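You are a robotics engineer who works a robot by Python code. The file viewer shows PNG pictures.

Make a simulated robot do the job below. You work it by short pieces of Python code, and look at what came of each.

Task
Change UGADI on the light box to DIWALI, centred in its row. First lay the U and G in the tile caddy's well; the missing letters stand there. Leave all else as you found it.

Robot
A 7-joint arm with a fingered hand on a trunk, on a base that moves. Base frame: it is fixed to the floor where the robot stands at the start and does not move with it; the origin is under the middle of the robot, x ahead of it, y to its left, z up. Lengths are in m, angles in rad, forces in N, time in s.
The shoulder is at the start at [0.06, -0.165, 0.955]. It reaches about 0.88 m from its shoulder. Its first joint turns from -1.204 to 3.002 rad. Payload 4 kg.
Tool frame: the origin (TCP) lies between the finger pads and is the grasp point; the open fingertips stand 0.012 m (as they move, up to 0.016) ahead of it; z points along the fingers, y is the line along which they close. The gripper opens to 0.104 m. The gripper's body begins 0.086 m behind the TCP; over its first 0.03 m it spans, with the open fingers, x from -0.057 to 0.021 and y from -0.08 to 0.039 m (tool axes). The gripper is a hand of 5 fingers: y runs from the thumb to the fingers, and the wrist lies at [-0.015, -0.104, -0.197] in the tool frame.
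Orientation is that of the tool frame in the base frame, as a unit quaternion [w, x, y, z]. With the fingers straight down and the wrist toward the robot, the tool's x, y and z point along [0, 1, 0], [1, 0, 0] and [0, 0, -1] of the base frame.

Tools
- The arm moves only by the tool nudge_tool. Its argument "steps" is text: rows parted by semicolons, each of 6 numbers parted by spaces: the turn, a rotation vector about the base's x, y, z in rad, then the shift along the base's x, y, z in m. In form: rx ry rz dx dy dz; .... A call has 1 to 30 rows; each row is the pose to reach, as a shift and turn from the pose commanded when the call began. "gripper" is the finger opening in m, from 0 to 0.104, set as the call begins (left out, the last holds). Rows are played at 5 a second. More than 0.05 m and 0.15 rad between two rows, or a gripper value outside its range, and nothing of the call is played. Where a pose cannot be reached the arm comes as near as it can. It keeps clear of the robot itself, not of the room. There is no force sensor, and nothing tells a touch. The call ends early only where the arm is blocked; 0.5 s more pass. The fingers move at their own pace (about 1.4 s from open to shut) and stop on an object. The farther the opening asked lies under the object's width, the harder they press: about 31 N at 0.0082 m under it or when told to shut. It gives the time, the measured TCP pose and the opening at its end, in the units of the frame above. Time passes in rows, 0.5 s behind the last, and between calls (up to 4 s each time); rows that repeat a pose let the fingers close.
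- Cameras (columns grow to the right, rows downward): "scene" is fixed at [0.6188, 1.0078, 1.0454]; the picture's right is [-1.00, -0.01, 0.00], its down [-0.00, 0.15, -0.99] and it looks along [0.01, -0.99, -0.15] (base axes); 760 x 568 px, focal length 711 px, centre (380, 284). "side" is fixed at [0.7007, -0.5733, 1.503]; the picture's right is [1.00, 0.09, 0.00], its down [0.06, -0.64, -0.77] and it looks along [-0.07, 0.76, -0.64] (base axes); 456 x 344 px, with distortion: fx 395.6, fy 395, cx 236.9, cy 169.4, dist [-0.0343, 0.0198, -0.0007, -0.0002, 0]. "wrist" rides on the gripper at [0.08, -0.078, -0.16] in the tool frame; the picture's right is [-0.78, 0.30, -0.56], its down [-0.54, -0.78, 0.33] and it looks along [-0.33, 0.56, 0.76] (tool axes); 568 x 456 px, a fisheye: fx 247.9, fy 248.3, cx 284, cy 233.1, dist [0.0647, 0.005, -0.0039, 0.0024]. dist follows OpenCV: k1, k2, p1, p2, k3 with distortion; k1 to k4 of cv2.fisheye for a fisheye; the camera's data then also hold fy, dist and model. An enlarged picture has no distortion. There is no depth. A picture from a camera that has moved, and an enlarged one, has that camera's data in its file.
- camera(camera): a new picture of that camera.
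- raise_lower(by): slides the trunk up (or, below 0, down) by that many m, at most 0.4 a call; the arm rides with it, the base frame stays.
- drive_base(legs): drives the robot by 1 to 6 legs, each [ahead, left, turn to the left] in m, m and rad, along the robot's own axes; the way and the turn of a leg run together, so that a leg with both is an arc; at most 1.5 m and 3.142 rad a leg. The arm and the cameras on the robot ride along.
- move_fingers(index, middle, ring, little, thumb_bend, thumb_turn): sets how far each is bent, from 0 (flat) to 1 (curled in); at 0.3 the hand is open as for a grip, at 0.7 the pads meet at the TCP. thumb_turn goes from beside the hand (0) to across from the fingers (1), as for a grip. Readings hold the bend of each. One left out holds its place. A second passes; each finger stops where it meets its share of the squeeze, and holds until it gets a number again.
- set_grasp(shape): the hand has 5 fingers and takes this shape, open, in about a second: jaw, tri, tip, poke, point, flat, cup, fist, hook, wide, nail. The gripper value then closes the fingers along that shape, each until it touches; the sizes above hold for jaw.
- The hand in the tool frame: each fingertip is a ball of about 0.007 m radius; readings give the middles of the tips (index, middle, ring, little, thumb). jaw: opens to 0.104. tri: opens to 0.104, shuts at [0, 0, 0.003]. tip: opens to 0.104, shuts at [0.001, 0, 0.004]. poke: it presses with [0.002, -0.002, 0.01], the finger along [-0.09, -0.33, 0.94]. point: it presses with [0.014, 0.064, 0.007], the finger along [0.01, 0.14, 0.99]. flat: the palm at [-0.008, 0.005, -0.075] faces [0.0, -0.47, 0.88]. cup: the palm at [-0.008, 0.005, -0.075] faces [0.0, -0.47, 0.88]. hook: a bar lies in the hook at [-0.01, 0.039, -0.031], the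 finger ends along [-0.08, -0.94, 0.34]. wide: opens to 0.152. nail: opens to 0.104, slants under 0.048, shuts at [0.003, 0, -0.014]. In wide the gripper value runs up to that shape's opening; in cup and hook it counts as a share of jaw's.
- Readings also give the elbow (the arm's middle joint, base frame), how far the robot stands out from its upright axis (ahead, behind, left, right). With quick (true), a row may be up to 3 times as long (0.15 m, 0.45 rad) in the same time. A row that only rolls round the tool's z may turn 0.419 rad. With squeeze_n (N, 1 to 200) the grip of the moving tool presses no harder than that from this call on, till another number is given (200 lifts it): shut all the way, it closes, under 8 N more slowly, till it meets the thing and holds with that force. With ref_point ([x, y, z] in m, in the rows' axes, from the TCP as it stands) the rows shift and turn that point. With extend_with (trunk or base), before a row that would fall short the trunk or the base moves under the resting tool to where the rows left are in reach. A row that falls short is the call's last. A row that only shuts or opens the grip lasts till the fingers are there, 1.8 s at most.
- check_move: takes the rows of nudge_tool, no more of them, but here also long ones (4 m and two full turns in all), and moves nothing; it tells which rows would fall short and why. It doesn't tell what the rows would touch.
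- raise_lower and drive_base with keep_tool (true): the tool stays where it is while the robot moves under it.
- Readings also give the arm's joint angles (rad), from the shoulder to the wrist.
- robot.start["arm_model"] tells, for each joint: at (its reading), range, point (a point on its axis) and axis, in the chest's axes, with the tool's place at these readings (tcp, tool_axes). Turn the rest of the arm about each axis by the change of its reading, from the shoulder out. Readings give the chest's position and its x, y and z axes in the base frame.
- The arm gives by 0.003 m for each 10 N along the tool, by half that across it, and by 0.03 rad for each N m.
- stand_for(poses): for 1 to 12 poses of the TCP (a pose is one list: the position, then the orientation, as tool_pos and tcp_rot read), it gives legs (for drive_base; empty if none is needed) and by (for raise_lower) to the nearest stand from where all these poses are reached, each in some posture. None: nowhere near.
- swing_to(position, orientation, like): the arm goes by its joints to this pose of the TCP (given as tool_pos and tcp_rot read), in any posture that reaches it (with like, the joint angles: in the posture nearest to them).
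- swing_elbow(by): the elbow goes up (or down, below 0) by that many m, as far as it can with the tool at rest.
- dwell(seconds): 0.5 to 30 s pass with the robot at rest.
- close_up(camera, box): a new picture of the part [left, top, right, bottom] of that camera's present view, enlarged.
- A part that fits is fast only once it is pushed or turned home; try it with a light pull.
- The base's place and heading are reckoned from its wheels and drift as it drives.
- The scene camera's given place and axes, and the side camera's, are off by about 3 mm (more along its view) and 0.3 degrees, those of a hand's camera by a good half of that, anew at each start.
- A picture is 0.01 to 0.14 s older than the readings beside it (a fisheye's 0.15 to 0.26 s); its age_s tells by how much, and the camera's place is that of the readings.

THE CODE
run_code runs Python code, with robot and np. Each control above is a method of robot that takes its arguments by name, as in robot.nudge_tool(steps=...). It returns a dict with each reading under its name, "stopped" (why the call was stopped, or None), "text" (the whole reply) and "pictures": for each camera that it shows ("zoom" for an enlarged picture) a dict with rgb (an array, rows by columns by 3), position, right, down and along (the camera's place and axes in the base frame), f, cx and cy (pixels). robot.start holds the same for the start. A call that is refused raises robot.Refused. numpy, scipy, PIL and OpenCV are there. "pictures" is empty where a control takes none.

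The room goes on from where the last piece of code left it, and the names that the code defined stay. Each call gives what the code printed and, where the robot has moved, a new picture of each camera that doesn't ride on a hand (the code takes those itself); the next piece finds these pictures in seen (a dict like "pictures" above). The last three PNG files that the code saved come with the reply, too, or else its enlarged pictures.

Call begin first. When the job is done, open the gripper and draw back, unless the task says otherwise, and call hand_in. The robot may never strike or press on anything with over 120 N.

Request:
begin()

```text
The code runs in /workdir/runs/start0.
t: 0.0
tool_pos: [0.2705, 0.1542, 1.1314]
tcp_rot: [-0.001, 0.707, 0.708, 0.0]
finger_gap: 0.1037
shape: jaw
bend: [0.3, 0.3, 0.3, 0.3, 0.3, 0.97]
fingertips: [[0.0059, 0.0583, 0.0026], [-0.0105, 0.0593, 0.0045], [-0.0275, 0.059, -0.0004], [-0.0428, 0.057, -0.0188], [0.0005, -0.0579, 0.0017]]
joint angles: [2.468, -0.002, -1.112, 1.576, -1.29, 2.011, -1.442]
elbow: [0.2631, -0.1459, 1.2277]
trunk travel left (down, up): [-0.45, 0.46]
robot x, y, heading: [0.0023, 0.0003, -0.0]
stands out: [0.348, 0.24, 0.24, 0.24]
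chest position: [0.0016, 0.0001, 0.9547]
chest axes: [[1.0, 0.0, -0.0015], [0.0, 1.0, 0.0005], [0.0015, -0.0005, 1.0]]
at 0 s; pictures: scene, side
```

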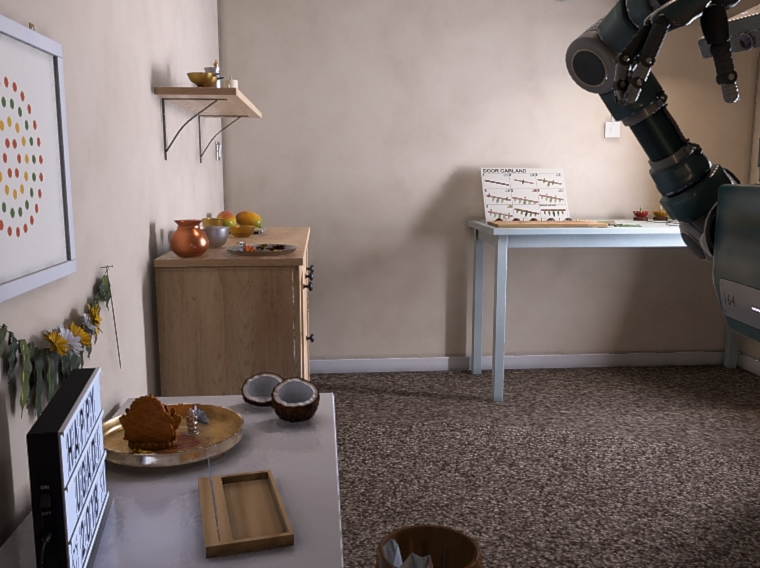

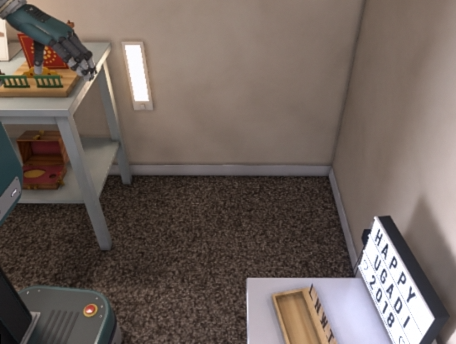

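```python
from PIL import Image
import json
print(robot.start.keys())
print(robot.start['arm_model'])
for k,v in robot.start['pictures'].items():
    print(k,{a:b for a,b in v.items() if a!='rgb'})
def save(p,name,scale=1):
    im=Image.fromarray(np.asarray(p['rgb']).astype(np.uint8))
    if scale!=1: im=im.resize((int(im.width*scale),int(im.height*scale)),Image.LANCZOS)
    im.save(name)
r=robot.close_up(camera='side',box=[240,200,456,344]); z1=r['pictures']['zoom']; save(z1,'a.png'); print(r['text'])
r=robot.close_up(camera='scene',box=[0,340,340,568]); z2=r['pictures']['zoom']; save(z2,'b.png')
r=robot.camera(camera='wrist'); w=r['pictures']['wrist']; save(w,'c.png'); print({a:b for a,b in w.items() if a!='rgb'})
```

```text
dict_keys(['stopped', 'text', 't', 'tool_pos', 'tcp_rot', 'finger_gap', 'shape', 'bend', 'fingertips', 'joint angles', 'elbow', 'trunk travel left (down, up)', 'robot x, y, heading', 'stands out', 'chest position', 'chest axes', 'pictures', 'arm_model'])
{'at': [2.46842, -0.00157, -1.11247, 1.57638, -1.28945, 2.01027, -1.44129], 'range': [[-1.15192, 2.96706], [-0.40143, 2.56563], [-2.56563, 2.56563], [0.03491, 2.51327], [-2.86234, 2.86234], [-2.00713, 2.00713], [-3.00197, 3.00197]], 'point': [[0.0586, -0.0945, 0.0], [0.0586, -0.1645, 0.0001], [0.122, -0.1643, 0.0799], [0.2632, -0.1459, 0.2717], [0.2397, -0.0539, 0.315], [0.1634, 0.1413, 0.3736], [0.1966, 0.1413, 0.3297]], 'axis': [[0.0, -1.0, 0.0005], [0.7828, -0.0003, -0.6223], [0.6223, 0.002, 0.7828], [-0.7016, -0.4421, 0.5589], [-0.3507, 0.8969, 0.2693], [-0.7907, -0.1295, -0.5983], [0.6033, 0.0009, -0.7975]], 'slides': [False, False, False, False, False, False, False], 'tcp': [0.2682, 0.1565, 0.1765], 'tool_axes': [[-0.0008, 1.0, 0.0005], [1.0, 0.0008, 0.0018], [0.0018, 0.0005, -1.0]]}
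scene {'position': array([0.6188, 1.0078, 1.0454]), 'right': array([-1.    , -0.0053,  0.    ]), 'down': array([-8.000e-04,  1.502e-01, -9.887e-01]), 'along': array([ 0.0053, -0.9886, -0.1502]), 'f': 711.1, 'cx': 380.0, 'cy': 284.0, 'age_s': 0.1}
wrist {'position': array([0.196 , 0.235 , 1.2916]), 'right': array([ 0.2976, -0.7776,  0.5539]), 'down': array([-0.777 , -0.5344, -0.3328]), 'along': array([ 0.5548, -0.3314, -0.7632]), 'f': 247.9, 'cx': 284.0, 'cy': 233.1, 'fy': 248.3, 'dist': array([ 0.0647,  0.005 , -0.0039,  0.0024]), 'model': 'fisheye', 'age_s': 0.242}
side {'position': array([ 0.7007, -0.5733,  1.503 ]), 'right': array([0.9958, 0.092 , 0.    ]), 'down': array([ 0.0592, -0.6405, -0.7656]), 'along': array([-0.0704,  0.7624, -0.6433]), 'f': 395.6, 'cx': 236.9, 'cy': 169.4, 'fy': 395.0, 'dist': array([-0.0343,  0.0198, -0.0007, -0.0002,  0.    ]), 'model': 'radial', 'age_s': 0.085}
2.08 times; it has an f, cx and cy of its own
{'position': array([0.196 , 0.235 , 1.2916]), 'right': array([ 0.2976, -0.7776,  0.5539]), 'down': array([-0.777 , -0.5344, -0.3328]), 'along': array([ 0.5548, -0.3314, -0.7632]), 'f': 247.9, 'cx': 284.0, 'cy': 233.1, 'fy': 248.3, 'dist': array([ 0.0647,  0.005 , -0.0039,  0.0024]), 'model': 'fisheye', 'age_s': 0.242}
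at 0 s; pictures: a.png, b.png, c.png
```

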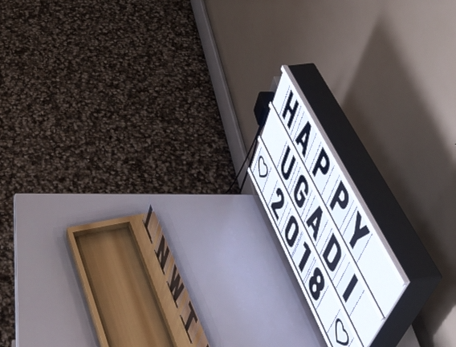

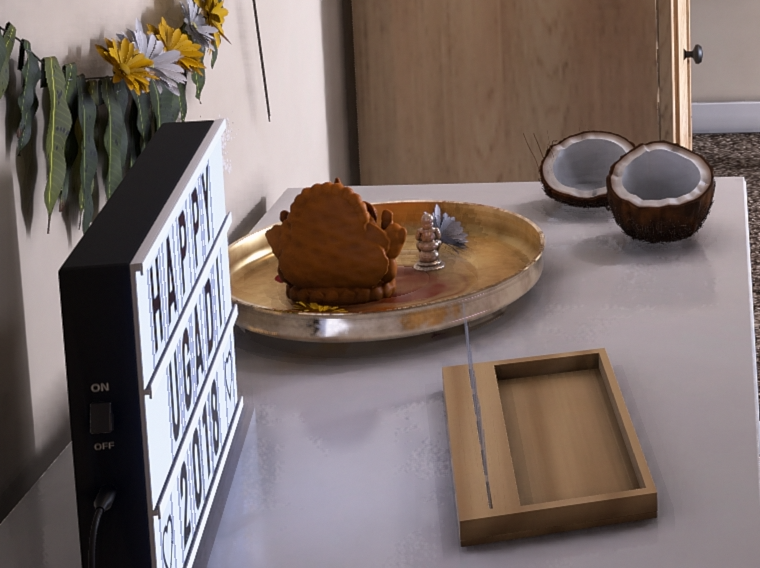

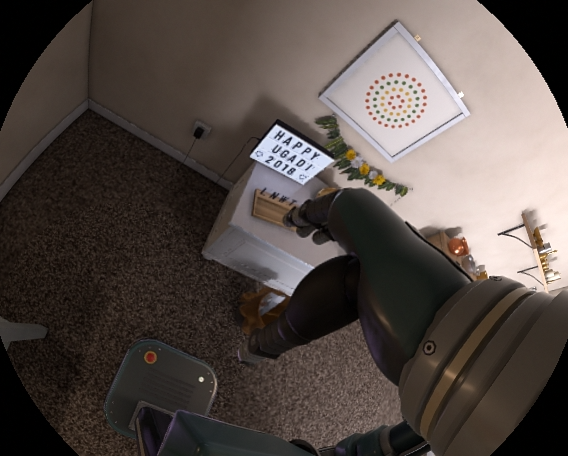

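```python
r=robot.close_up(camera='wrist',box=[235,110,355,240]); save(r['pictures']['zoom'],'a.png',1.5); print(r['text'])
r=robot.close_up(camera='scene',box=[10,355,150,470]); save(r['pictures']['zoom'],'b.png');print(r['text'])
r=robot.close_up(camera='side',box=[345,210,456,300]); save(r['pictures']['zoom'],'c.png',2);print(r['text'])
```

```text
4.00 times; it has an f, cx and cy of its own
4.94 times; it has an f, cx and cy of its own
3.79 times; it has an f, cx and cy of its own
at 0 s; pictures: a.png, b.png, c.png
```

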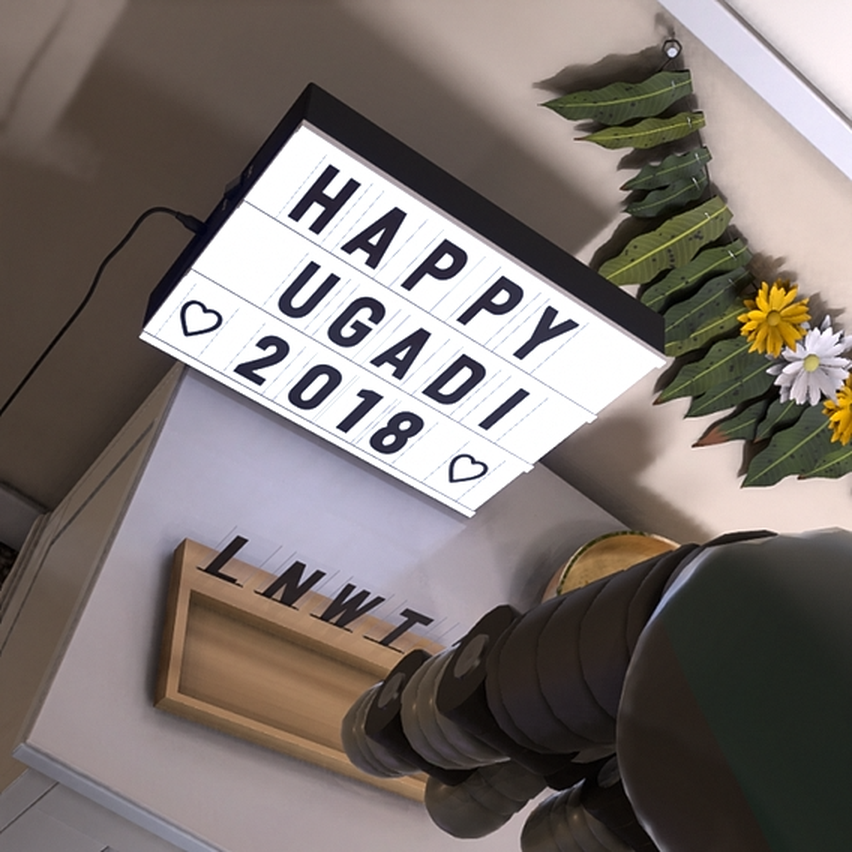

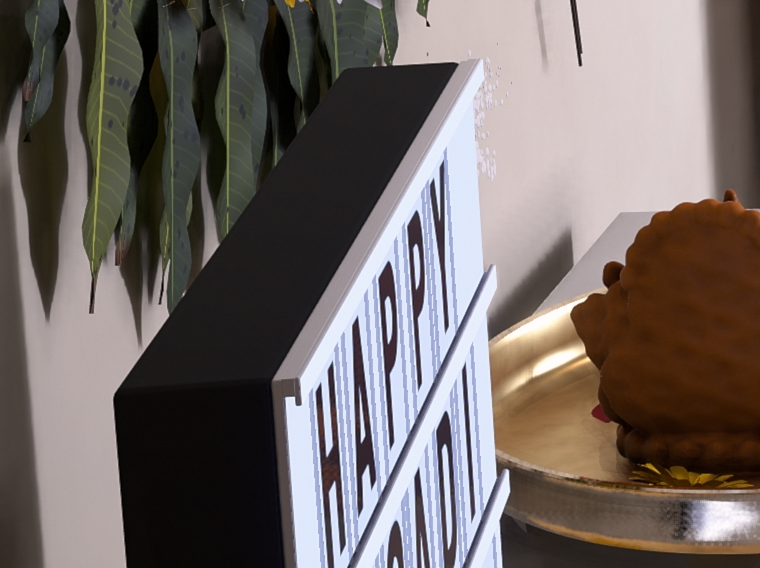

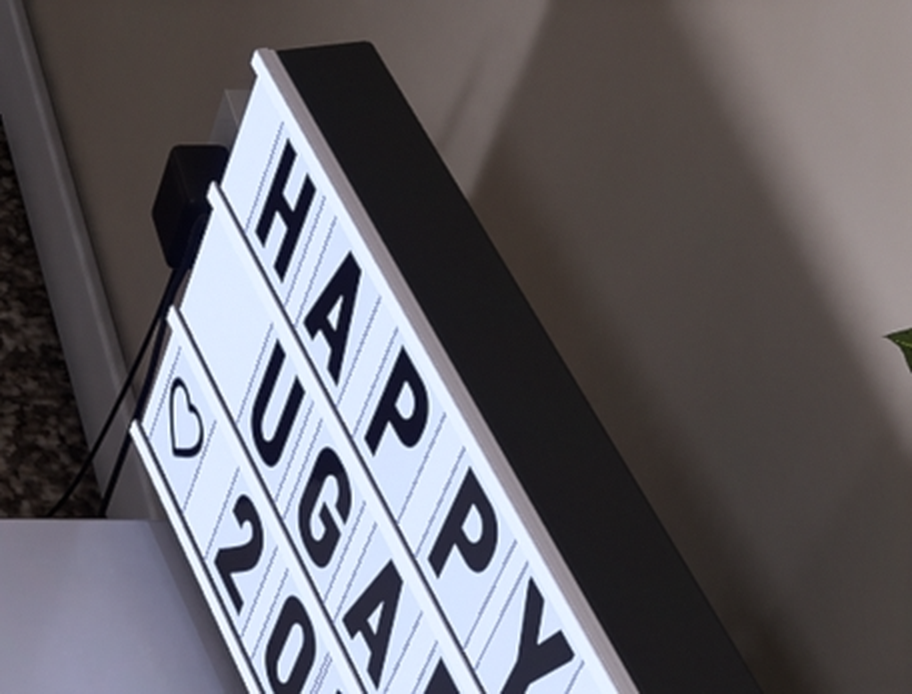

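```python
import cv2
from scipy.spatial.transform import Rotation as Rot
def ray(p,u,v):
    f=p['f']; fy=p.get('fy',f)
    K=np.array([[f,0,p['cx']],[0,fy,p['cy']],[0,0,1.]])
    m=p.get('model')
    pt=np.array([[[u,v]]],float)
    if m=='fisheye':
        x,y=(u-p['cx'])/f,(v-p['cy'])/fy
        rd=np.hypot(x,y); k=p['dist']; th=rd
        for _ in range(30):
            g=th*(1+k[0]*th**2+k[1]*th**4+k[2]*th**6+k[3]*th**8)-rd
            dg=1+3*k[0]*th**2+5*k[1]*th**4+7*k[2]*th**6+9*k[3]*th**8
            th-=g/dg
        c=np.array([x/rd*np.sin(th),y/rd*np.sin(th),np.cos(th)]) if rd>1e-9 else np.array([0,0,1.])
    elif m=='radial':
        q=cv2.undistortPoints(pt,K,np.array(p['dist']))[0,0]; c=np.array([q[0],q[1],1])
    else:
        c=np.array([(u-p['cx'])/f,(v-p['cy'])/fy,1])
    d=c[0]*np.array(p['right'])+c[1]*np.array(p['down'])+c[2]*np.array(p['along'])
    return np.array(p['position']),d/np.linalg.norm(d)
def proj(p,X):
    X=np.asarray(X,float)-p['position']
    c=np.array([X@p['right'],X@p['down'],X@p['along']])
    f=p['f']; fy=p.get('fy',f); m=p.get('model')
    if m=='fisheye':
        r=np.hypot(c[0],c[1]); th=np.arctan2(r,c[2]); k=p['dist']
        rd=th*(1+k[0]*th**2+k[1]*th**4+k[2]*th**6+k[3]*th**8)
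        x,y=c[0]/r*rd,c[1]/r*rd
    elif m=='radial':
        x,y=c[0]/c[2],c[1]/c[2]; k=p['dist']; r2=x*x+y*y
        s=1+k[0]*r2+k[1]*r2*r2+k[4]*r2**3
        x,y=x*s+2*k[2]*x*y+k[3]*(r2+2*x*x), y*s+k[2]*(r2+2*y*y)+2*k[3]*x*y
    else: x,y=c[0]/c[2],c[1]/c[2]
    return np.array([p['cx']+f*x,p['cy']+fy*y])
def tri(*obs):
    A=np.zeros((3,3));b=np.zeros(3);rs=[]
    for p,u,v in obs:
        o,d=ray(p,u,v);M=np.eye(3)-np.outer(d,d);A+=M;b+=M@o;rs.append((o,M))
    X=np.linalg.solve(A,b)
    return X.round(4),[round(float(np.linalg.norm(M@(X-o))),4) for o,M in rs]
def hit(p,u,v,n,X0):
    o,d=ray(p,u,v); n=np.array(n,float)
    return o+d*((np.array(X0)-o)@n)/(d@n)
def hitz(p,u,v,z): return hit(p,u,v,[0,0,1],[0,0,z])
np.set_printoptions(precision=4,suppress=True)
print({a:b for a,b in z1.items() if a!='rgb'})
print('top left front',tri((z1,283,66),(z2,136,264)))
print('top right front',tri((z1,409,281),(z2,225,120)))
print('top left back',tri((z1,314,64),(z2,60,270)))
print('top right back',tri((z1,441,277),(z2,162,123)))
print('caddy near left top',tri((z1,67,227),(z2,657,489)))
print('caddy far left top',tri((z1,153,213),(z2,459,518)))
S=robot.start['pictures']
X=tri((z1,67,227),(z2,657,489))[0]
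for z in [X[2]-0.02]:
    print('table corner',hitz(z1,15,194,z),hitz(z2,745,178,z),hitz(z2,287,189,z))
print(hitz(z2,605,349,X[2]),hitz(z2,443,367,X[2]))
```

```text
{'position': array([ 0.7007, -0.5733,  1.503 ]), 'right': array([0.9958, 0.092 , 0.    ]), 'down': array([ 0.0592, -0.6405, -0.7656]), 'along': array([-0.0704,  0.7624, -0.6433]), 'f': 823.9, 'cx': -6.6, 'cy': -33.4, 'age_s': 0.085}
top left front (array([1.0065, 0.1805, 0.7344]), [0.006, 0.006])
top right front (array([ 1.0756, -0.1098,  0.7369]), [0.0025, 0.0025])
top left back (array([1.0456, 0.1877, 0.7339]), [0.0049, 0.0049])
top right back (array([ 1.1136, -0.0995,  0.7356]), [0.0063, 0.0063])
caddy near left top (array([0.7448, 0.0477, 0.5362]), [0.0034, 0.0034])
caddy far left top (array([0.8621, 0.0822, 0.5341]), [0.0056, 0.0056])
table corner [0.6684 0.1057 0.5162] [ 0.7428 -0.6808  0.5162] [ 1.233  -0.6391  0.5162]
[ 0.8166 -0.1736  0.5362] [ 0.9349 -0.1394  0.5362]
at 0 s; pictures: none, as the robot has not moved
```

```python
sc=S['scene']; sd=S['side']; wr=w
print('bin',tri((sc,428,545),(wr,265,310)))
print('wall/floor',hitz(sd,331,177,0),hitz(sd,353,255,0),hitz(sd,135,177,0), hitz(wr,90,108,0),hitz(wr,225,187,0))
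print('other table legs',hitz(sd,105,249,0),hitz(sd,127,183,0),hitz(wr,45,332,0))
print('idol top', tri((z2,330,182),(wr,335,188)))
for uv in [(545,250),(340,315),(400,202),(232,260)]: print('plate',hitz(z2,*uv,0.545))
print('idol base',hitz(z2,340,302,0.522))
print('plug',tri((sd,366,236),(wr,199,132)))
AM=robot.start['arm_model']
q0=np.array(AM['at']); QR=np.array(AM['range']); JP=np.array(AM['point']); JA=np.array(AM['axis']); JA/=np.linalg.norm(JA,axis=1)[:,None]
T0p=np.array(AM['tcp']); T0R=Rot.from_matrix(np.array(AM['tool_axes']).T).as_matrix()
def fk(q):
    R=np.eye(3);t=np.zeros(3);pts=[];axs=[]
    for i in range(7):
        pts.append(R@JP[i]+t);axs.append(R@JA[i])
        Ri=Rot.from_rotvec(JA[i]*(q[i]-q0[i])).as_matrix(); ti=JP[i]-Ri@JP[i]
        t=R@ti+t;R=R@Ri
    return R@T0p+t,R@T0R,np.array(pts),np.array(axs)
print(fk(q0))
print(fk(np.zeros(7)))
```

```text
bin (array([ 0.5136, -0.2308,  0.3508]), [0.0251, 0.0251])
wall/floor [1.0846 1.1898 0.    ] [1.1388 0.6327 0.    ] [-0.0445  1.0854  0.    ] [1.0822 1.1868 0.    ] [1.1706 0.1732 0.    ]
other table legs [-0.0373  0.5595  0.    ] [-0.075   1.0304  0.    ] [-0.0272  0.5625  0.    ]
idol top (array([ 1.0301, -0.1967,  0.6587]), [0.0065, 0.0065])
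plate [ 0.9022 -0.3722  0.545 ]
plate [ 1.039  -0.2195  0.545 ]
plate [ 1.0727 -0.5084  0.545 ]
plate [ 1.1759 -0.3451  0.545 ]
idol base [ 1.0677 -0.305   0.522 ]
plug (array([1.1021, 0.4563, 0.3421]), [0.0023, 0.0023])
(array([0.2682, 0.1565, 0.1765]), array([[-0.0008,  1.    ,  0.0018],
       [ 1.    ,  0.0008,  0.0005],
       [ 0.0005,  0.0018, -1.    ]]), array([[ 0.0586, -0.0945,  0.    ],
       [ 0.0586, -0.1645,  0.0001],
       [ 0.122 , -0.1643,  0.0799],
       [ 0.2632, -0.1459,  0.2717],
       [ 0.2397, -0.0539,  0.315 ],
       [ 0.1634,  0.1413,  0.3736],
       [ 0.1966,  0.1413,  0.3297]]), array([[ 0.    , -1.    ,  0.0005],
       [ 0.7828, -0.0003, -0.6223],
       [ 0.6223,  0.002 ,  0.7828],
       [-0.7016, -0.4421,  0.5589],
       [-0.3507,  0.8969,  0.2693],
       [-0.7907, -0.1295, -0.5983],
       [ 0.6033,  0.0009, -0.7975]]))
(array([ 0.0247, -0.1499, -0.8805]), array([[-0.0001,  0.7996, -0.6005],
       [ 1.    , -0.0002, -0.0004],
       [-0.0005, -0.6005, -0.7996]]), array([[ 0.0586, -0.0945,  0.    ],
       [ 0.0586, -0.1645, -0.    ],
       [ 0.0588, -0.1646, -0.1019],
       [ 0.0792, -0.1647, -0.3399],
       [ 0.0593, -0.1647, -0.4424],
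       [ 0.0597, -0.1648, -0.66  ],
       [ 0.0598, -0.1648, -0.7151]]), array([[ 0.    , -1.    ,  0.0005],
       [-1.    ,  0.    , -0.0015],
       [ 0.0015, -0.0005, -1.    ],
       [ 0.0001, -1.    ,  0.0004],
       [ 0.0016, -0.0005, -1.    ],
       [ 0.0001, -1.    ,  0.0005],
       [ 0.0017, -0.0005, -1.    ]]))
at 0 s; pictures: none, as the robot has not moved
```

```python
from scipy.optimize import least_squares
Zv=np.array([0,0,1.])
def frame(yaw):
    n=np.array([np.cos(yaw),np.sin(yaw),0]);u=np.array([np.sin(yaw),-np.cos(yaw),0]);return u,n
def Rpinch(yaw,a):
    u,n=frame(yaw); z=np.cos(a)*u-np.sin(a)*Zv; y=n; return np.c_[np.cross(y,z),y,z]
def quat(R):
    x,y,z,w_=Rot.from_matrix(R).as_quat(); return [float(w_),float(x),float(y),float(z)]
def q2R(q): return Rot.from_quat([q[1],q[2],q[3],q[0]]).as_matrix()
QLO=QR[:,0].copy();QHI=QR[:,1].copy()
def ik(p,R,chest,Rc=np.eye(3),seed=None,n=12,wq=0.002):
    pl=Rc.T@(p-chest);Rl=Rc.T@R;out=[]
    rng=np.random.default_rng(0)
    mid=(QLO+QHI)/2; half=(QHI-QLO)/2
    for k in range(n):
        s=np.clip(seed,QLO+1e-3,QHI-1e-3) if (seed is not None and k==0) else mid+half*rng.uniform(-.7,.7,7)
        def f(q):
            a,b,_,_=fk(q); return np.r_[a-pl,0.3*Rot.from_matrix(b@Rl.T).as_rotvec(),wq*((q-mid)/half)**3]
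        r=least_squares(f,s,bounds=(QLO,QHI),max_nfev=60)
        e=np.linalg.norm(r.fun[:6])
        if e<0.002:
            m=np.min(np.minimum(r.x-QLO,QHI-r.x))
            if not any(np.abs(o[1]-r.x).max()<0.2 for o in out): out.append((m,r.x,Rc@fk(r.x)[2][3]+chest))
    return sorted(out,key=lambda o:-o[0])
import time
t=time.time()
yb=np.radians(13.4)
for base in [(0.38,0.35,0.85),(0.38,0.45,0.85),(0.38,0.25,0.85)]:
    print(base)
    for nm,p,R in [('end',[1.0,0.19,0.63],Rpinch(yb,np.radians(25))),('caddy',[0.89,-0.08,0.585],Rpinch(np.radians(18),np.radians(25)))]:
        for o in ik(np.array(p),R,np.array(base),n=5): print('  ',nm,round(o[0],2),o[1].round(2),o[2].round(2))
print(time.time()-t)
```

```text
(0.38, 0.35, 0.85)
   end 0.46 [ 0.54  0.06 -0.51  1.72 -0.76 -1.52 -0.37] [0.63 0.17 0.57]
   end 0.19 [ 1.05  0.47 -1.26  1.72 -0.12 -1.82  0.24] [0.71 0.05 0.7 ]
   caddy 0.43 [-0.02  0.36  0.22  2.08 -0.2  -1.03 -0.74] [0.45 0.06 0.53]
   caddy 0.43 [ 0.34  1.29 -0.76  2.08 -0.14 -1.22  0.37] [ 0.49 -0.14  0.75]
   caddy 0.15 [-1.01  2.15  0.21  2.08  0.01 -1.27  1.14] [ 0.61 -0.1   0.93]
(0.38, 0.45, 0.85)
   end 0.6 [ 0.47  0.19 -0.32  1.81 -0.62 -1.39 -0.47] [0.61 0.23 0.56]
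   end 0.35 [ 1.11  0.74 -1.35  1.81  0.   -1.66  0.32] [0.68 0.07 0.74]
   caddy 0.61 [ 0.29  1.49 -0.76  1.91 -0.11 -0.92  0.54] [ 0.46 -0.05  0.81]
   caddy 0.61 [-0.01  0.46  0.42  1.91  0.07 -0.89 -0.91] [0.46 0.13 0.55]
   caddy 0.34 [-0.81  1.89  0.06  1.91 -0.14 -0.97  1.01] [ 0.53 -0.04  0.91]
(0.38, 0.25, 0.85)
   end 0.33 [ 0.66 -0.07 -0.71  1.54 -0.81 -1.66 -0.22] [0.66 0.12 0.59]
   caddy 0.34 [ 0.02  0.35 -0.1   2.17 -0.47 -1.23 -0.52] [ 0.47 -0.03  0.53]
   caddy 0.34 [ 0.41  1.   -0.8   2.17 -0.25 -1.5   0.19] [ 0.53 -0.19  0.68]
5.866262197494507
at 0 s; pictures: none, as the robot has not moved
```

```python
r=robot.drive_base(legs=[[0.1,0.2,0],[0.28,0.05,0],[0,0.19,0]]); print(r['text'])
```

```text
t: 5.1
tool_pos: [0.65, 0.6013, 1.1309]
tcp_rot: [-0.001, 0.704, 0.71, 0.001]
finger_gap: 0.1037
shape: jaw
bend: [0.3, 0.3, 0.3, 0.3, 0.3, 0.97]
fingertips: [[0.0059, 0.0583, 0.0026], [-0.0105, 0.0593, 0.0045], [-0.0275, 0.059, -0.0004], [-0.0428, 0.057, -0.0188], [0.0005, -0.0579, 0.0017]]
joint angles: [2.468, -0.002, -1.112, 1.576, -1.288, 2.011, -1.44]
elbow: [0.6469, 0.3002, 1.2282]
trunk travel left (down, up): [-0.45, 0.46]
robot x, y, heading: [0.379, 0.4425, 0.006]
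stands out: [0.348, 0.24, 0.24, 0.24]
chest position: [0.3813, 0.4433, 0.9552]
chest axes: [[1.0, 0.0063, -0.0015], [-0.0063, 1.0, 0.0003], [0.0015, -0.0003, 1.0]]
at 5 s; pictures: scene, side
```

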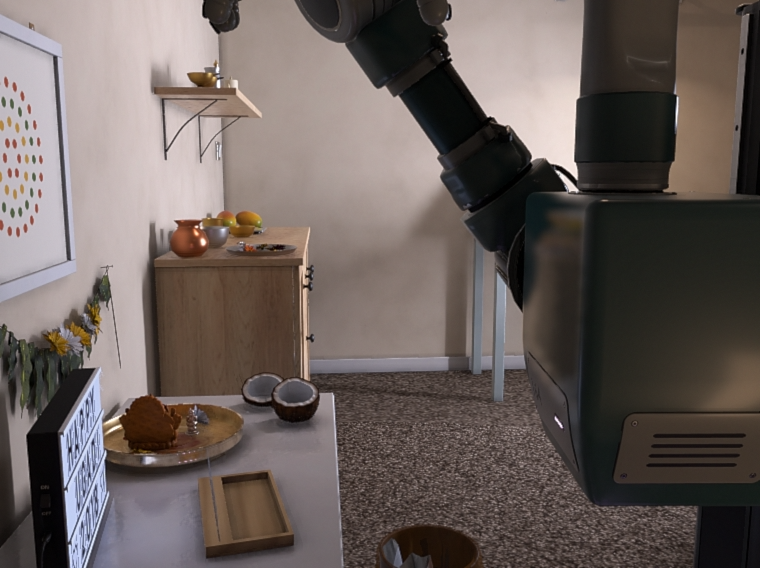

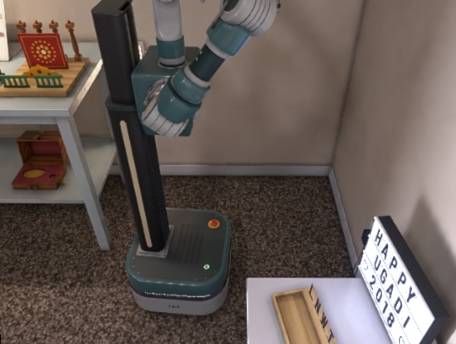

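```python
last=r
def chest(): return np.array(last['chest position']),np.array(last['chest axes']).T
def sol(p,R,n=6,seed=None):
    c,Rc=chest(); return ik(np.array(p),R,c,Rc,n=n,seed=seed)
P=[0.85,0.35,0.88];R=Rpinch(yb,np.radians(25))
ss=sol(P,R)
for o in ss: print(round(o[0],2),o[1].round(2),o[2].round(2))
```

```text
0.26 [ 2.36  0.13 -2.21  2.17  1.25 -1.74  1.2 ] [0.69 0.25 1.19]
0.11 [ 0.55 -0.28 -0.62  2.17 -1.16 -1.9  -0.89] [0.62 0.39 0.69]
at 5 s; pictures: none, as the robot has not moved
```

```python
P=[0.88,0.2,0.90]
ss=sol(P,R,n=8,seed=np.array([1.11,0.74,-1.35,1.81,0,-1.66,0.32]))
for o in ss: print(round(o[0],2),o[1].round(2),o[2].round(2))
```

```text
0.22 [ 0.61 -0.09 -0.18  2.3  -0.8  -1.78 -1.1 ] [0.65 0.32 0.69]
0.15 [ 2.15  0.81 -2.06  2.3   0.74 -1.86  0.7 ] [0.65 0.05 1.08]
at 5 s; pictures: none, as the robot has not moved
```

```python
P=[0.88,0.15,0.90]
ss=sol(P,R,n=4,seed=np.array([1.11,0.74,-1.35,1.81,0,-1.66,0.32]))
for o in ss: print(round(o[0],2),o[1].round(2),o[2].round(2))
r=robot.swing_to(position=P,orientation=quat(R),like=[1.2,0.5,-1.2,2.2,0,-1.9,0.0]); last=r; print(r['text'])
for sh in ['tip','nail','tri','poke','point','jaw']:
    r=robot.set_grasp(shape=sh); print(sh,r['finger_gap'],r['bend'],r['fingertips'])
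last=r
```

```text
0.19 [ 0.61 -0.03 -0.03  2.32 -0.66 -1.75 -1.17] [0.65 0.29 0.69]
0.16 [ 1.94  1.04 -1.83  2.32  0.56 -1.85  0.46] [ 0.62 -0.    1.02]
t: 11.1
tool_pos: [0.8797, 0.1501, 0.8999]
tcp_rot: [0.42, 0.522, 0.662, -0.334]
finger_gap: 0.1034
shape: jaw
bend: [0.3, 0.3, 0.3, 0.3, 0.3, 0.97]
fingertips: [[0.0059, 0.0583, 0.0026], [-0.0105, 0.0593, 0.0045], [-0.0275, 0.059, -0.0004], [-0.0428, 0.057, -0.0188], [0.0005, -0.0579, 0.0017]]
joint angles: [1.689, 1.047, -1.538, 2.321, 0.48, -1.93, 0.337]
elbow: [0.6284, -0.0033, 0.9783]
trunk travel left (down, up): [-0.45, 0.46]
robot x, y, heading: [0.379, 0.443, 0.006]
stands out: [0.572, 0.24, 0.24, 0.516]
chest position: [0.3816, 0.4418, 0.9544]
chest axes: [[1.0, 0.0063, -0.0021], [-0.0063, 1.0, 0.0029], [0.0021, -0.0029, 1.0]]
tip 0.0987 [0.31, 0.92, 0.93, 0.93, 0.3, 0.97] [[0.0019, 0.0581, 0.002], [-0.0086, -0.0033, -0.0453], [-0.0244, -0.0069, -0.0534], [-0.037, -0.0093, -0.0566], [0.0005, -0.0579, 0.0017]]
nail 0.0986 [0.31, 0.93, 0.95, 0.96, 0.3, 0.97] [[0.0019, 0.0581, 0.002], [-0.0088, -0.0041, -0.0464], [-0.0253, -0.0077, -0.0551], [-0.0366, -0.0081, -0.0621], [-0.0001, -0.0602, 0.0026]]
tri 0.098 [0.31, 0.35, 0.95, 0.96, 0.3, 0.97] [[0.0071, 0.0589, 0.003], [-0.0089, 0.0523, 0.0038], [-0.0253, -0.0077, -0.0551], [-0.0366, -0.0081, -0.0621], [-0.0001, -0.0602, 0.0026]]
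poke 0.0001 [0.69, 0.92, 0.93, 0.93, 1.0, 0.92] [[0.002, 0.0047, 0.0047], [-0.0092, -0.0029, -0.0453], [-0.0254, -0.0074, -0.052], [-0.0381, -0.0082, -0.0574], [0.012, -0.0002, -0.0368]]
point 0.0001 [0.27, 0.98, 0.97, 0.96, 1.0, 0.59] [[0.0141, 0.0641, 0.0001], [-0.0101, -0.0074, -0.0549], [-0.0249, -0.0102, -0.0582], [-0.0372, -0.0111, -0.0626], [0.0183, 0.0328, -0.0263]]
jaw 0.0963 [0.31, 0.33, 0.33, 0.4, 0.32, 0.96] [[0.0062, 0.059, 0.0033], [-0.011, 0.0548, 0.0039], [-0.0285, 0.0553, 0.0002], [-0.0443, 0.0477, -0.0148], [0.0011, -0.0555, 0.0031]]
at 18 s; pictures: scene, side
```

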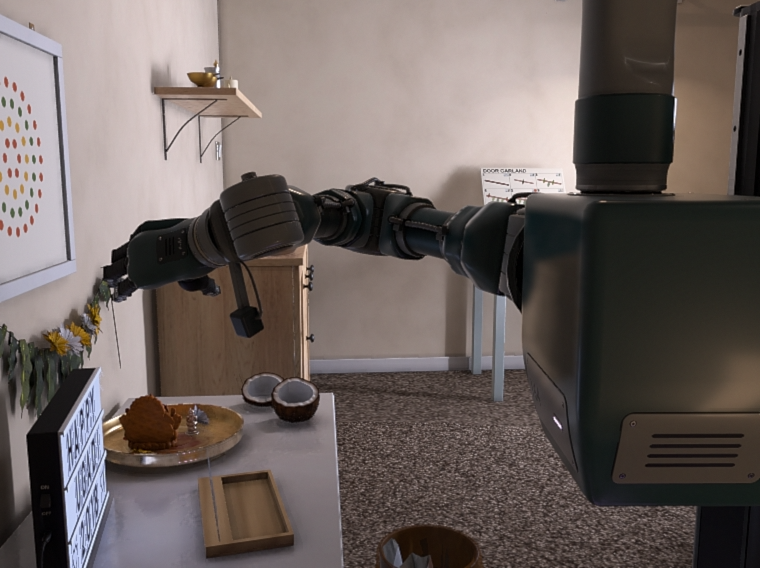

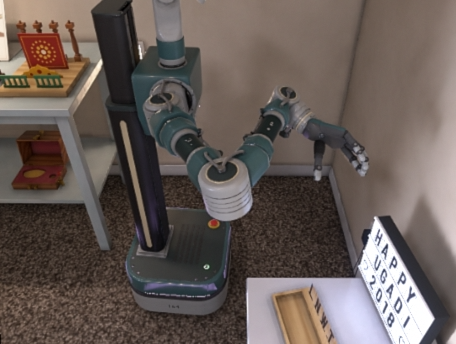

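```python
CP=np.array(P,float);CR=R.copy()
def meas(r=None):
    r=r or last
    return np.array(r['tool_pos']),q2R(r['tcp_rot'])
def rows_for(ways,step=0.03,astep=0.1):
    rows=[];p0,R0=CP,CR
    for w_ in ways:
        p1=np.array(w_[0],float);R1=w_[1] if w_[1] is not None else R0
        st=w_[2] if len(w_)>2 else step
        rv=Rot.from_matrix(R1@R0.T).as_rotvec()
        n=max(1,int(np.ceil(max(np.linalg.norm(p1-p0)/st,np.linalg.norm(rv)/astep)-1e-9)))
        for i in range(1,n+1):
            rows.append((p0+(p1-p0)*i/n,Rot.from_rotvec(rv*i/n).as_matrix()@R0))
        p0,R0=p1,R1
    return rows
def fmt(rows):
    return '; '.join(' '.join('%.6f'%x for x in np.r_[Rot.from_matrix(Rr@CR.T).as_rotvec(),p-CP]) for p,Rr in rows)
class Blocked(Exception): pass
def path(ways,step=0.03,astep=0.1,hold=0,quiet=False,**kw):
    global CP,CR,last
    rows=rows_for(ways,step,astep); rows+= [rows[-1]]*hold
    while rows:
        ch,rows=rows[:30],rows[30:]
        r=robot.nudge_tool(steps=fmt(ch),**kw); last=r; kw.pop('gripper',None)
        CP,CR=ch[-1][0].copy(),ch[-1][1].copy()
        p,Rm=meas(r); e=p-CP; ea=Rot.from_matrix(Rm@CR.T).as_rotvec()
        if r['stopped'] or np.linalg.norm(e)>0.006 or np.linalg.norm(ea)>0.04:
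            print('!!',r['text']); print('cmd',CP); CP,CR=p,Rm; raise Blocked(str(r['stopped']))
    if not quiet: print('at',p,'err mm',(e*1e3).round(1),'rot',ea.round(3),'gap',r['finger_gap'],'q',r['joint angles'],'chest z',r['chest position'][2])
    return r
def go(p,R=None,**kw): return path([(p,R)],**kw)
def check(ways,**kw):
    rows=rows_for(ways,step=0.2,astep=0.5); return robot.check_move(steps=fmt(rows))['text']
def wcam():
    global last
    r=robot.camera(camera='wrist'); return r['pictures']['wrist']
def up(p,name,scale=1,k=1):
    im=Image.fromarray(np.rot90(np.asarray(p['rgb']).astype(np.uint8),k))
    if scale!=1: im=im.resize((int(im.width*scale),int(im.height*scale)),Image.LANCZOS)
    im.save(name)
r=robot.set_grasp(shape='tip')
print(check([([0.88,0.22,0.68],R)]))
go([0.88,0.22,0.68],R,gripper=0.03,hold=3)
print(last['text'])
w1=wcam(); up(w1,'a.png',1.6)
```

```text
every row is in reach
fingertips at the last pose, as now bent (base frame): [[0.936, 0.231, 0.678], [0.869, 0.254, 0.706], [0.864, 0.255, 0.725], [0.862, 0.253, 0.738], [0.822, 0.204, 0.679]]
at [0.8788 0.2201 0.682 ] err mm [-1.2  0.1  2. ] rot [-0.001  0.002 -0.   ] gap 0.0274 q [1.274, 0.75, -1.841, 2.133, 0.066, -1.972, 0.745] chest z 0.9561
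t: 21.2
tool_pos: [0.8788, 0.2201, 0.682]
tcp_rot: [0.421, 0.522, 0.662, -0.334]
finger_gap: 0.0274
shape: tip
bend: [0.58, 0.93, 0.95, 0.96, 0.59, 1.0]
fingertips: [[0.0001, 0.0224, 0.0042], [-0.0088, -0.0042, -0.0473], [-0.0253, -0.0074, -0.0549], [-0.0358, -0.0081, -0.0611], [-0.0004, -0.0224, 0.0034]]
joint angles: [1.274, 0.75, -1.841, 2.133, 0.066, -1.972, 0.745]
elbow: [0.6892, 0.0638, 0.8745]
joints allow a turn about the tool's z of: [0.0, -3.316]
trunk travel left (down, up): [-0.45, 0.46]
robot x, y, heading: [0.3789, 0.443, 0.006]
stands out: [0.537, 0.24, 0.24, 0.456]
chest position: [0.3815, 0.4411, 0.9561]
chest axes: [[1.0, 0.0063, -0.0023], [-0.0063, 1.0, 0.0024], [0.0023, -0.0024, 1.0]]
at 21 s; pictures: scene, side, a.png
```

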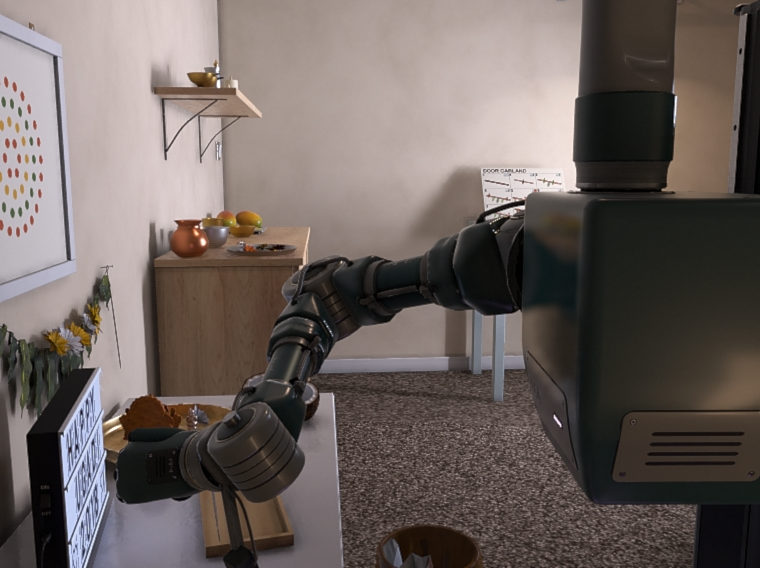

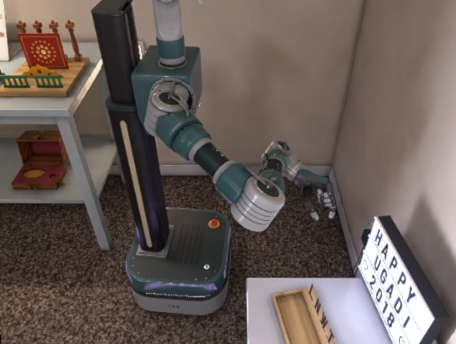

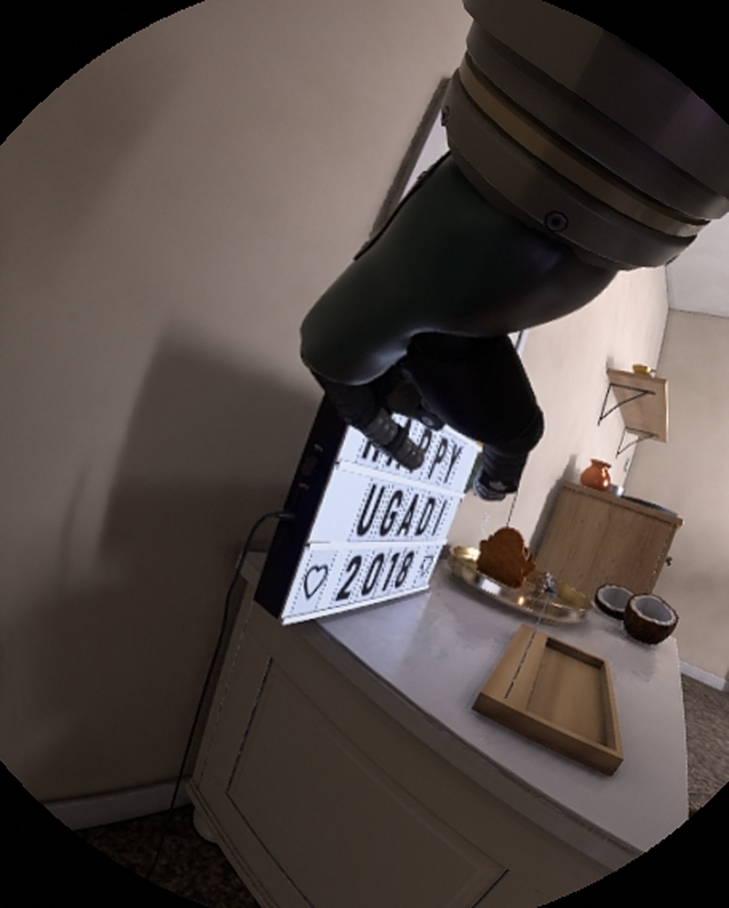

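```python
def campose():
    p,Rm=meas(); return p,Rm
def zoomat(X,half=30,cam='wrist',base=None):
    base=base or (wcam() if cam=='wrist' else S[cam])
    c=proj(base,X); H,W=base['rgb'].shape[:2]
    hw=half; hh=half*H/W
    l=int(round(np.clip(c[0]-hw,0,W-2*hw)));t=int(round(np.clip(c[1]-hh,0,H-2*hh)))
    r=robot.close_up(camera=cam,box=[l,t,int(l+2*hw),int(t+2*hh)])
    z=r['pictures']['zoom']; z['tool']=meas(); return z
def upright(z,X=None,scale=1.6,size=None,upv=Zv):
    H,W=z['rgb'].shape[:2]
    d=ray(z,W/2,H/2)[1] if X is None else (np.array(X)-z['position'])/np.linalg.norm(np.array(X)-z['position'])
    rt=np.cross(d,upv);rt/=np.linalg.norm(rt);dn=np.cross(d,rt)
    f=z['f']*scale; size=size or (int(max(H,W)*scale*0.95),)*2
    v={'position':z['position'],'right':rt,'down':dn,'along':d,'f':f,'cx':size[0]/2,'cy':size[1]/2,'tool':z.get('tool')}
    K1=np.array([[z['f'],0,z['cx']],[0,z.get('fy',z['f']),z['cy']],[0,0,1]]);K2=np.array([[f,0,v['cx']],[0,f,v['cy']],[0,0,1]])
    Hm=K2@np.array([rt,dn,d])@np.linalg.inv(np.array([z['right'],z['down'],z['along']]))@np.linalg.inv(K1)
    v['rgb']=cv2.warpPerspective(np.asarray(z['rgb']).astype(np.uint8),Hm,size,flags=cv2.INTER_CUBIC)
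    return v
def show(v,name,gamma=1.0,marks=(),grid=0):
    im=np.asarray(v['rgb']).astype(np.uint8).copy()
    if gamma!=1: im=(255*(im/255.)**gamma).astype(np.uint8)
    im=np.ascontiguousarray(im)
    for m in marks:
        c=proj(v,m); cv2.drawMarker(im,(int(round(c[0])),int(round(c[1]))),(255,0,0),cv2.MARKER_CROSS,9,1)
    if grid:
        for x in range(0,im.shape[1],grid):
            cv2.line(im,(x,0),(x,8),(0,255,0),1); cv2.putText(im,str(x),(x+2,20),0,0.35,(0,255,0),1)
        for y in range(grid,im.shape[0],grid):
            cv2.line(im,(0,y),(8,y),(0,255,0),1); cv2.putText(im,str(y),(10,y+4),0,0.35,(0,255,0),1)
    Image.fromarray(im).save(name)
za=zoomat([1.0,0.18,0.625],half=55,base=w1); print({a:b for a,b in za.items() if a!='rgb'},za['rgb'].shape)
va=upright(za); show(va,'a.png',0.7)
zb=zoomat([0.87,0.0,0.55],half=70,base=w1); vb=upright(zb); show(vb,'b.png',0.8)
```

```text
{'position': array([0.7625, 0.3771, 0.6775]), 'right': array([0.2498, 0.2414, 0.9377]), 'down': array([-0.6344, -0.6908,  0.3469]), 'along': array([ 0.7315, -0.6815, -0.0195]), 'f': 1220.3, 'cx': 441.7, 'cy': 420.3, 'age_s': 0.229, 'tool': (array([0.8788, 0.2201, 0.682 ]), array([[-0.1001,  0.9728,  0.2088],
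       [ 0.4101,  0.2316, -0.8822],
       [-0.9065, -0.0027, -0.4221]]))} (568, 568, 3)
at 21 s; pictures: a.png, b.png
```

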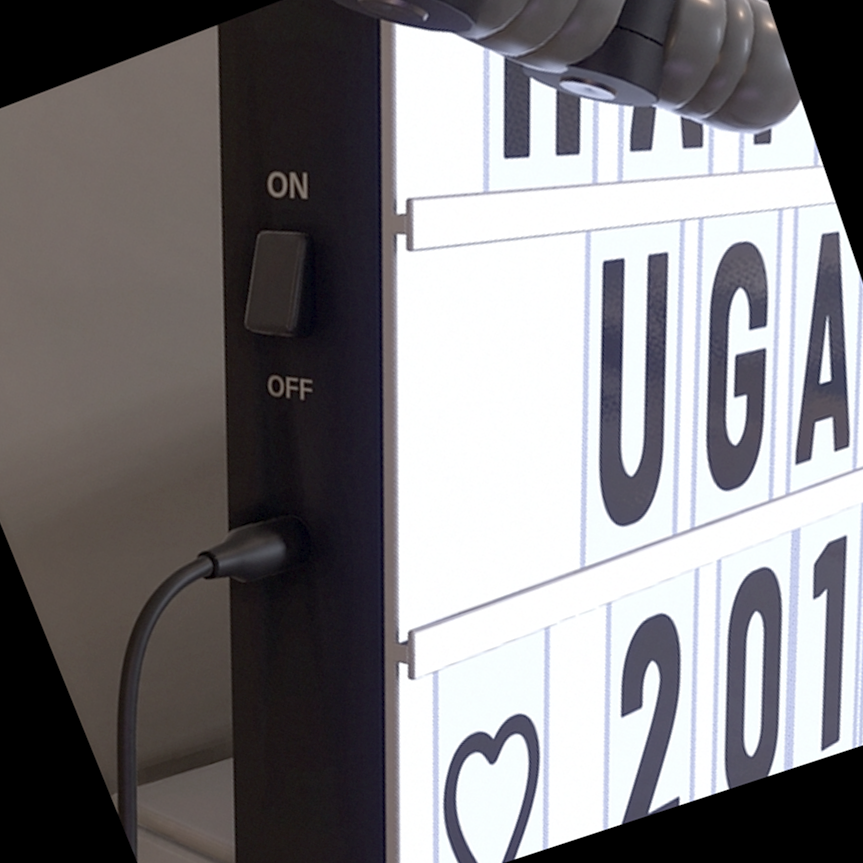

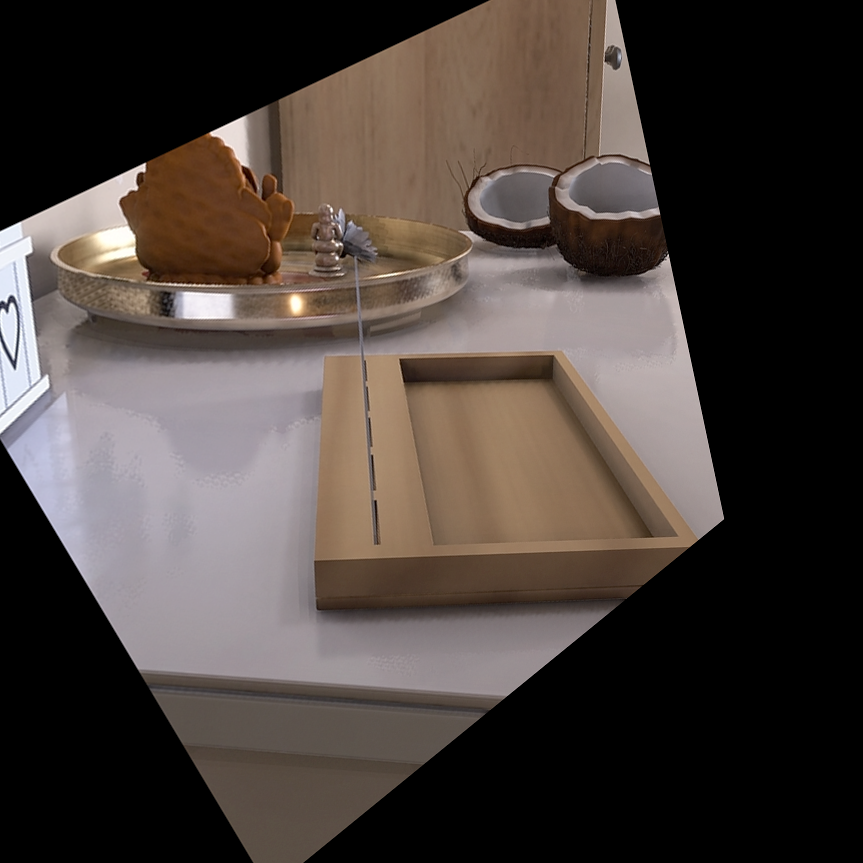

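```python
t=time.time(); _=zoomat([1.0,0.18,0.625],half=48,base=w1); print('zoom time',time.time()-t)
Rf=Rpinch(yb+np.radians(60),np.radians(25))
print(check([([0.90,0.10,0.70],Rf)]))
go([0.90,0.10,0.70],Rf,hold=2)
w2=wcam(); up(w2,'a.png',1.6)
```

```text
zoom time 2.248732328414917
every row is in reach
fingertips at the last pose, as now bent (base frame): [[0.91, 0.12, 0.698], [0.862, 0.107, 0.728], [0.86, 0.105, 0.746], [0.859, 0.104, 0.758], [0.896, 0.077, 0.699]]
at [0.8995 0.0994 0.6986] err mm [-0.5 -0.6 -1.4] rot [ 0.004 -0.003  0.002] gap 0.0274 q [1.485, 1.621, -2.016, 2.026, -1.374, -0.145, 1.426] chest z 0.9556
at 25 s; pictures: scene, side, a.png
```

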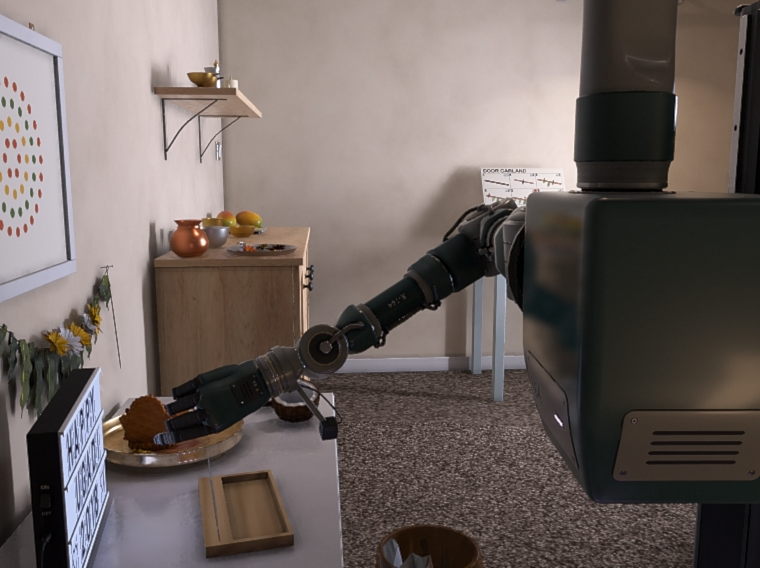

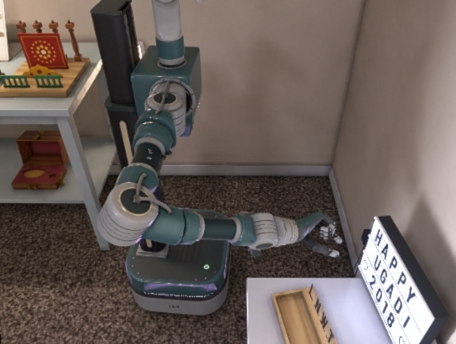

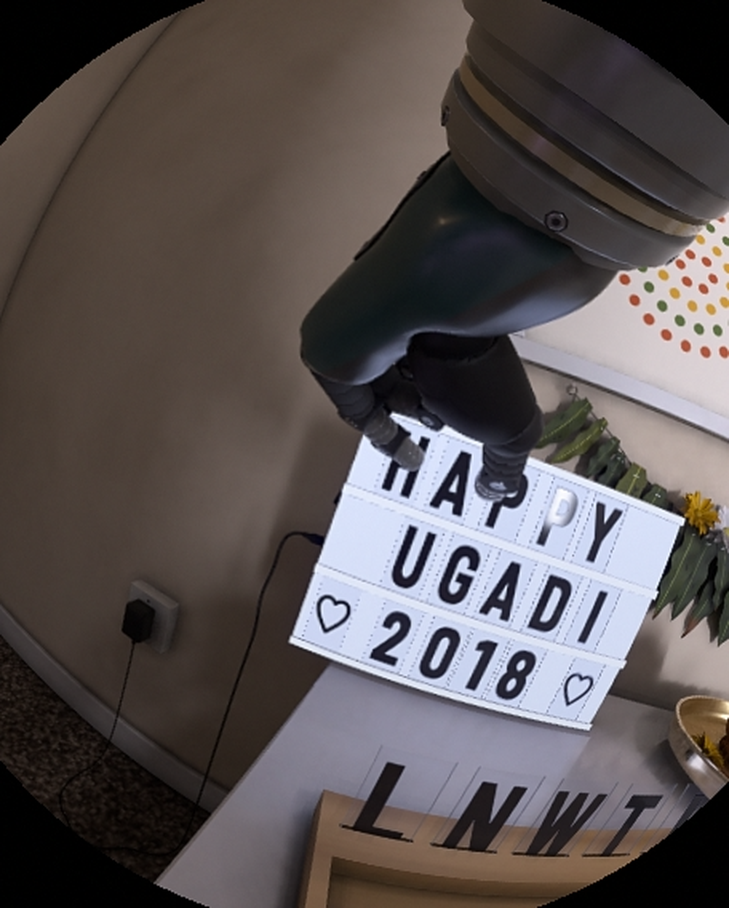

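```python
B0=np.array([1.0065,0.1805,0.625]); ub,nb=frame(yb)
def BX(u,v,n=0): return B0+u*ub+v*Zv+n*nb
VIEWS={}
def survey(name,targets,half=70):
    b=wcam(); b['tool']=meas(); out={'full':b,'z':[]}
    for X in targets: out['z'].append(zoomat(X,half=half,base=b))
    VIEWS[name]=out; return out
go([0.90,0.07,0.76],Rf,hold=2)
o=survey('f1',[BX(0.05,-0.03),BX(0.15,-0.03),BX(0.25,-0.03),BX(0.05,0.06),BX(0.15,0.06),BX(0.25,0.06)])
up(o['full'],'a.png',1.6)
show(upright(o['z'][0]),'b.png');show(upright(o['z'][2]),'c.png')
```

```text
at [0.9012 0.071  0.7606] err mm [1.2 1.  0.6] rot [ 0.003 -0.002  0.001] gap 0.0274 q [1.026, 1.709, -1.436, 2.025, -2.452, -0.073, 2.587] chest z 0.9668
at 27 s; pictures: scene, side, a.png, b.png, c.png
```

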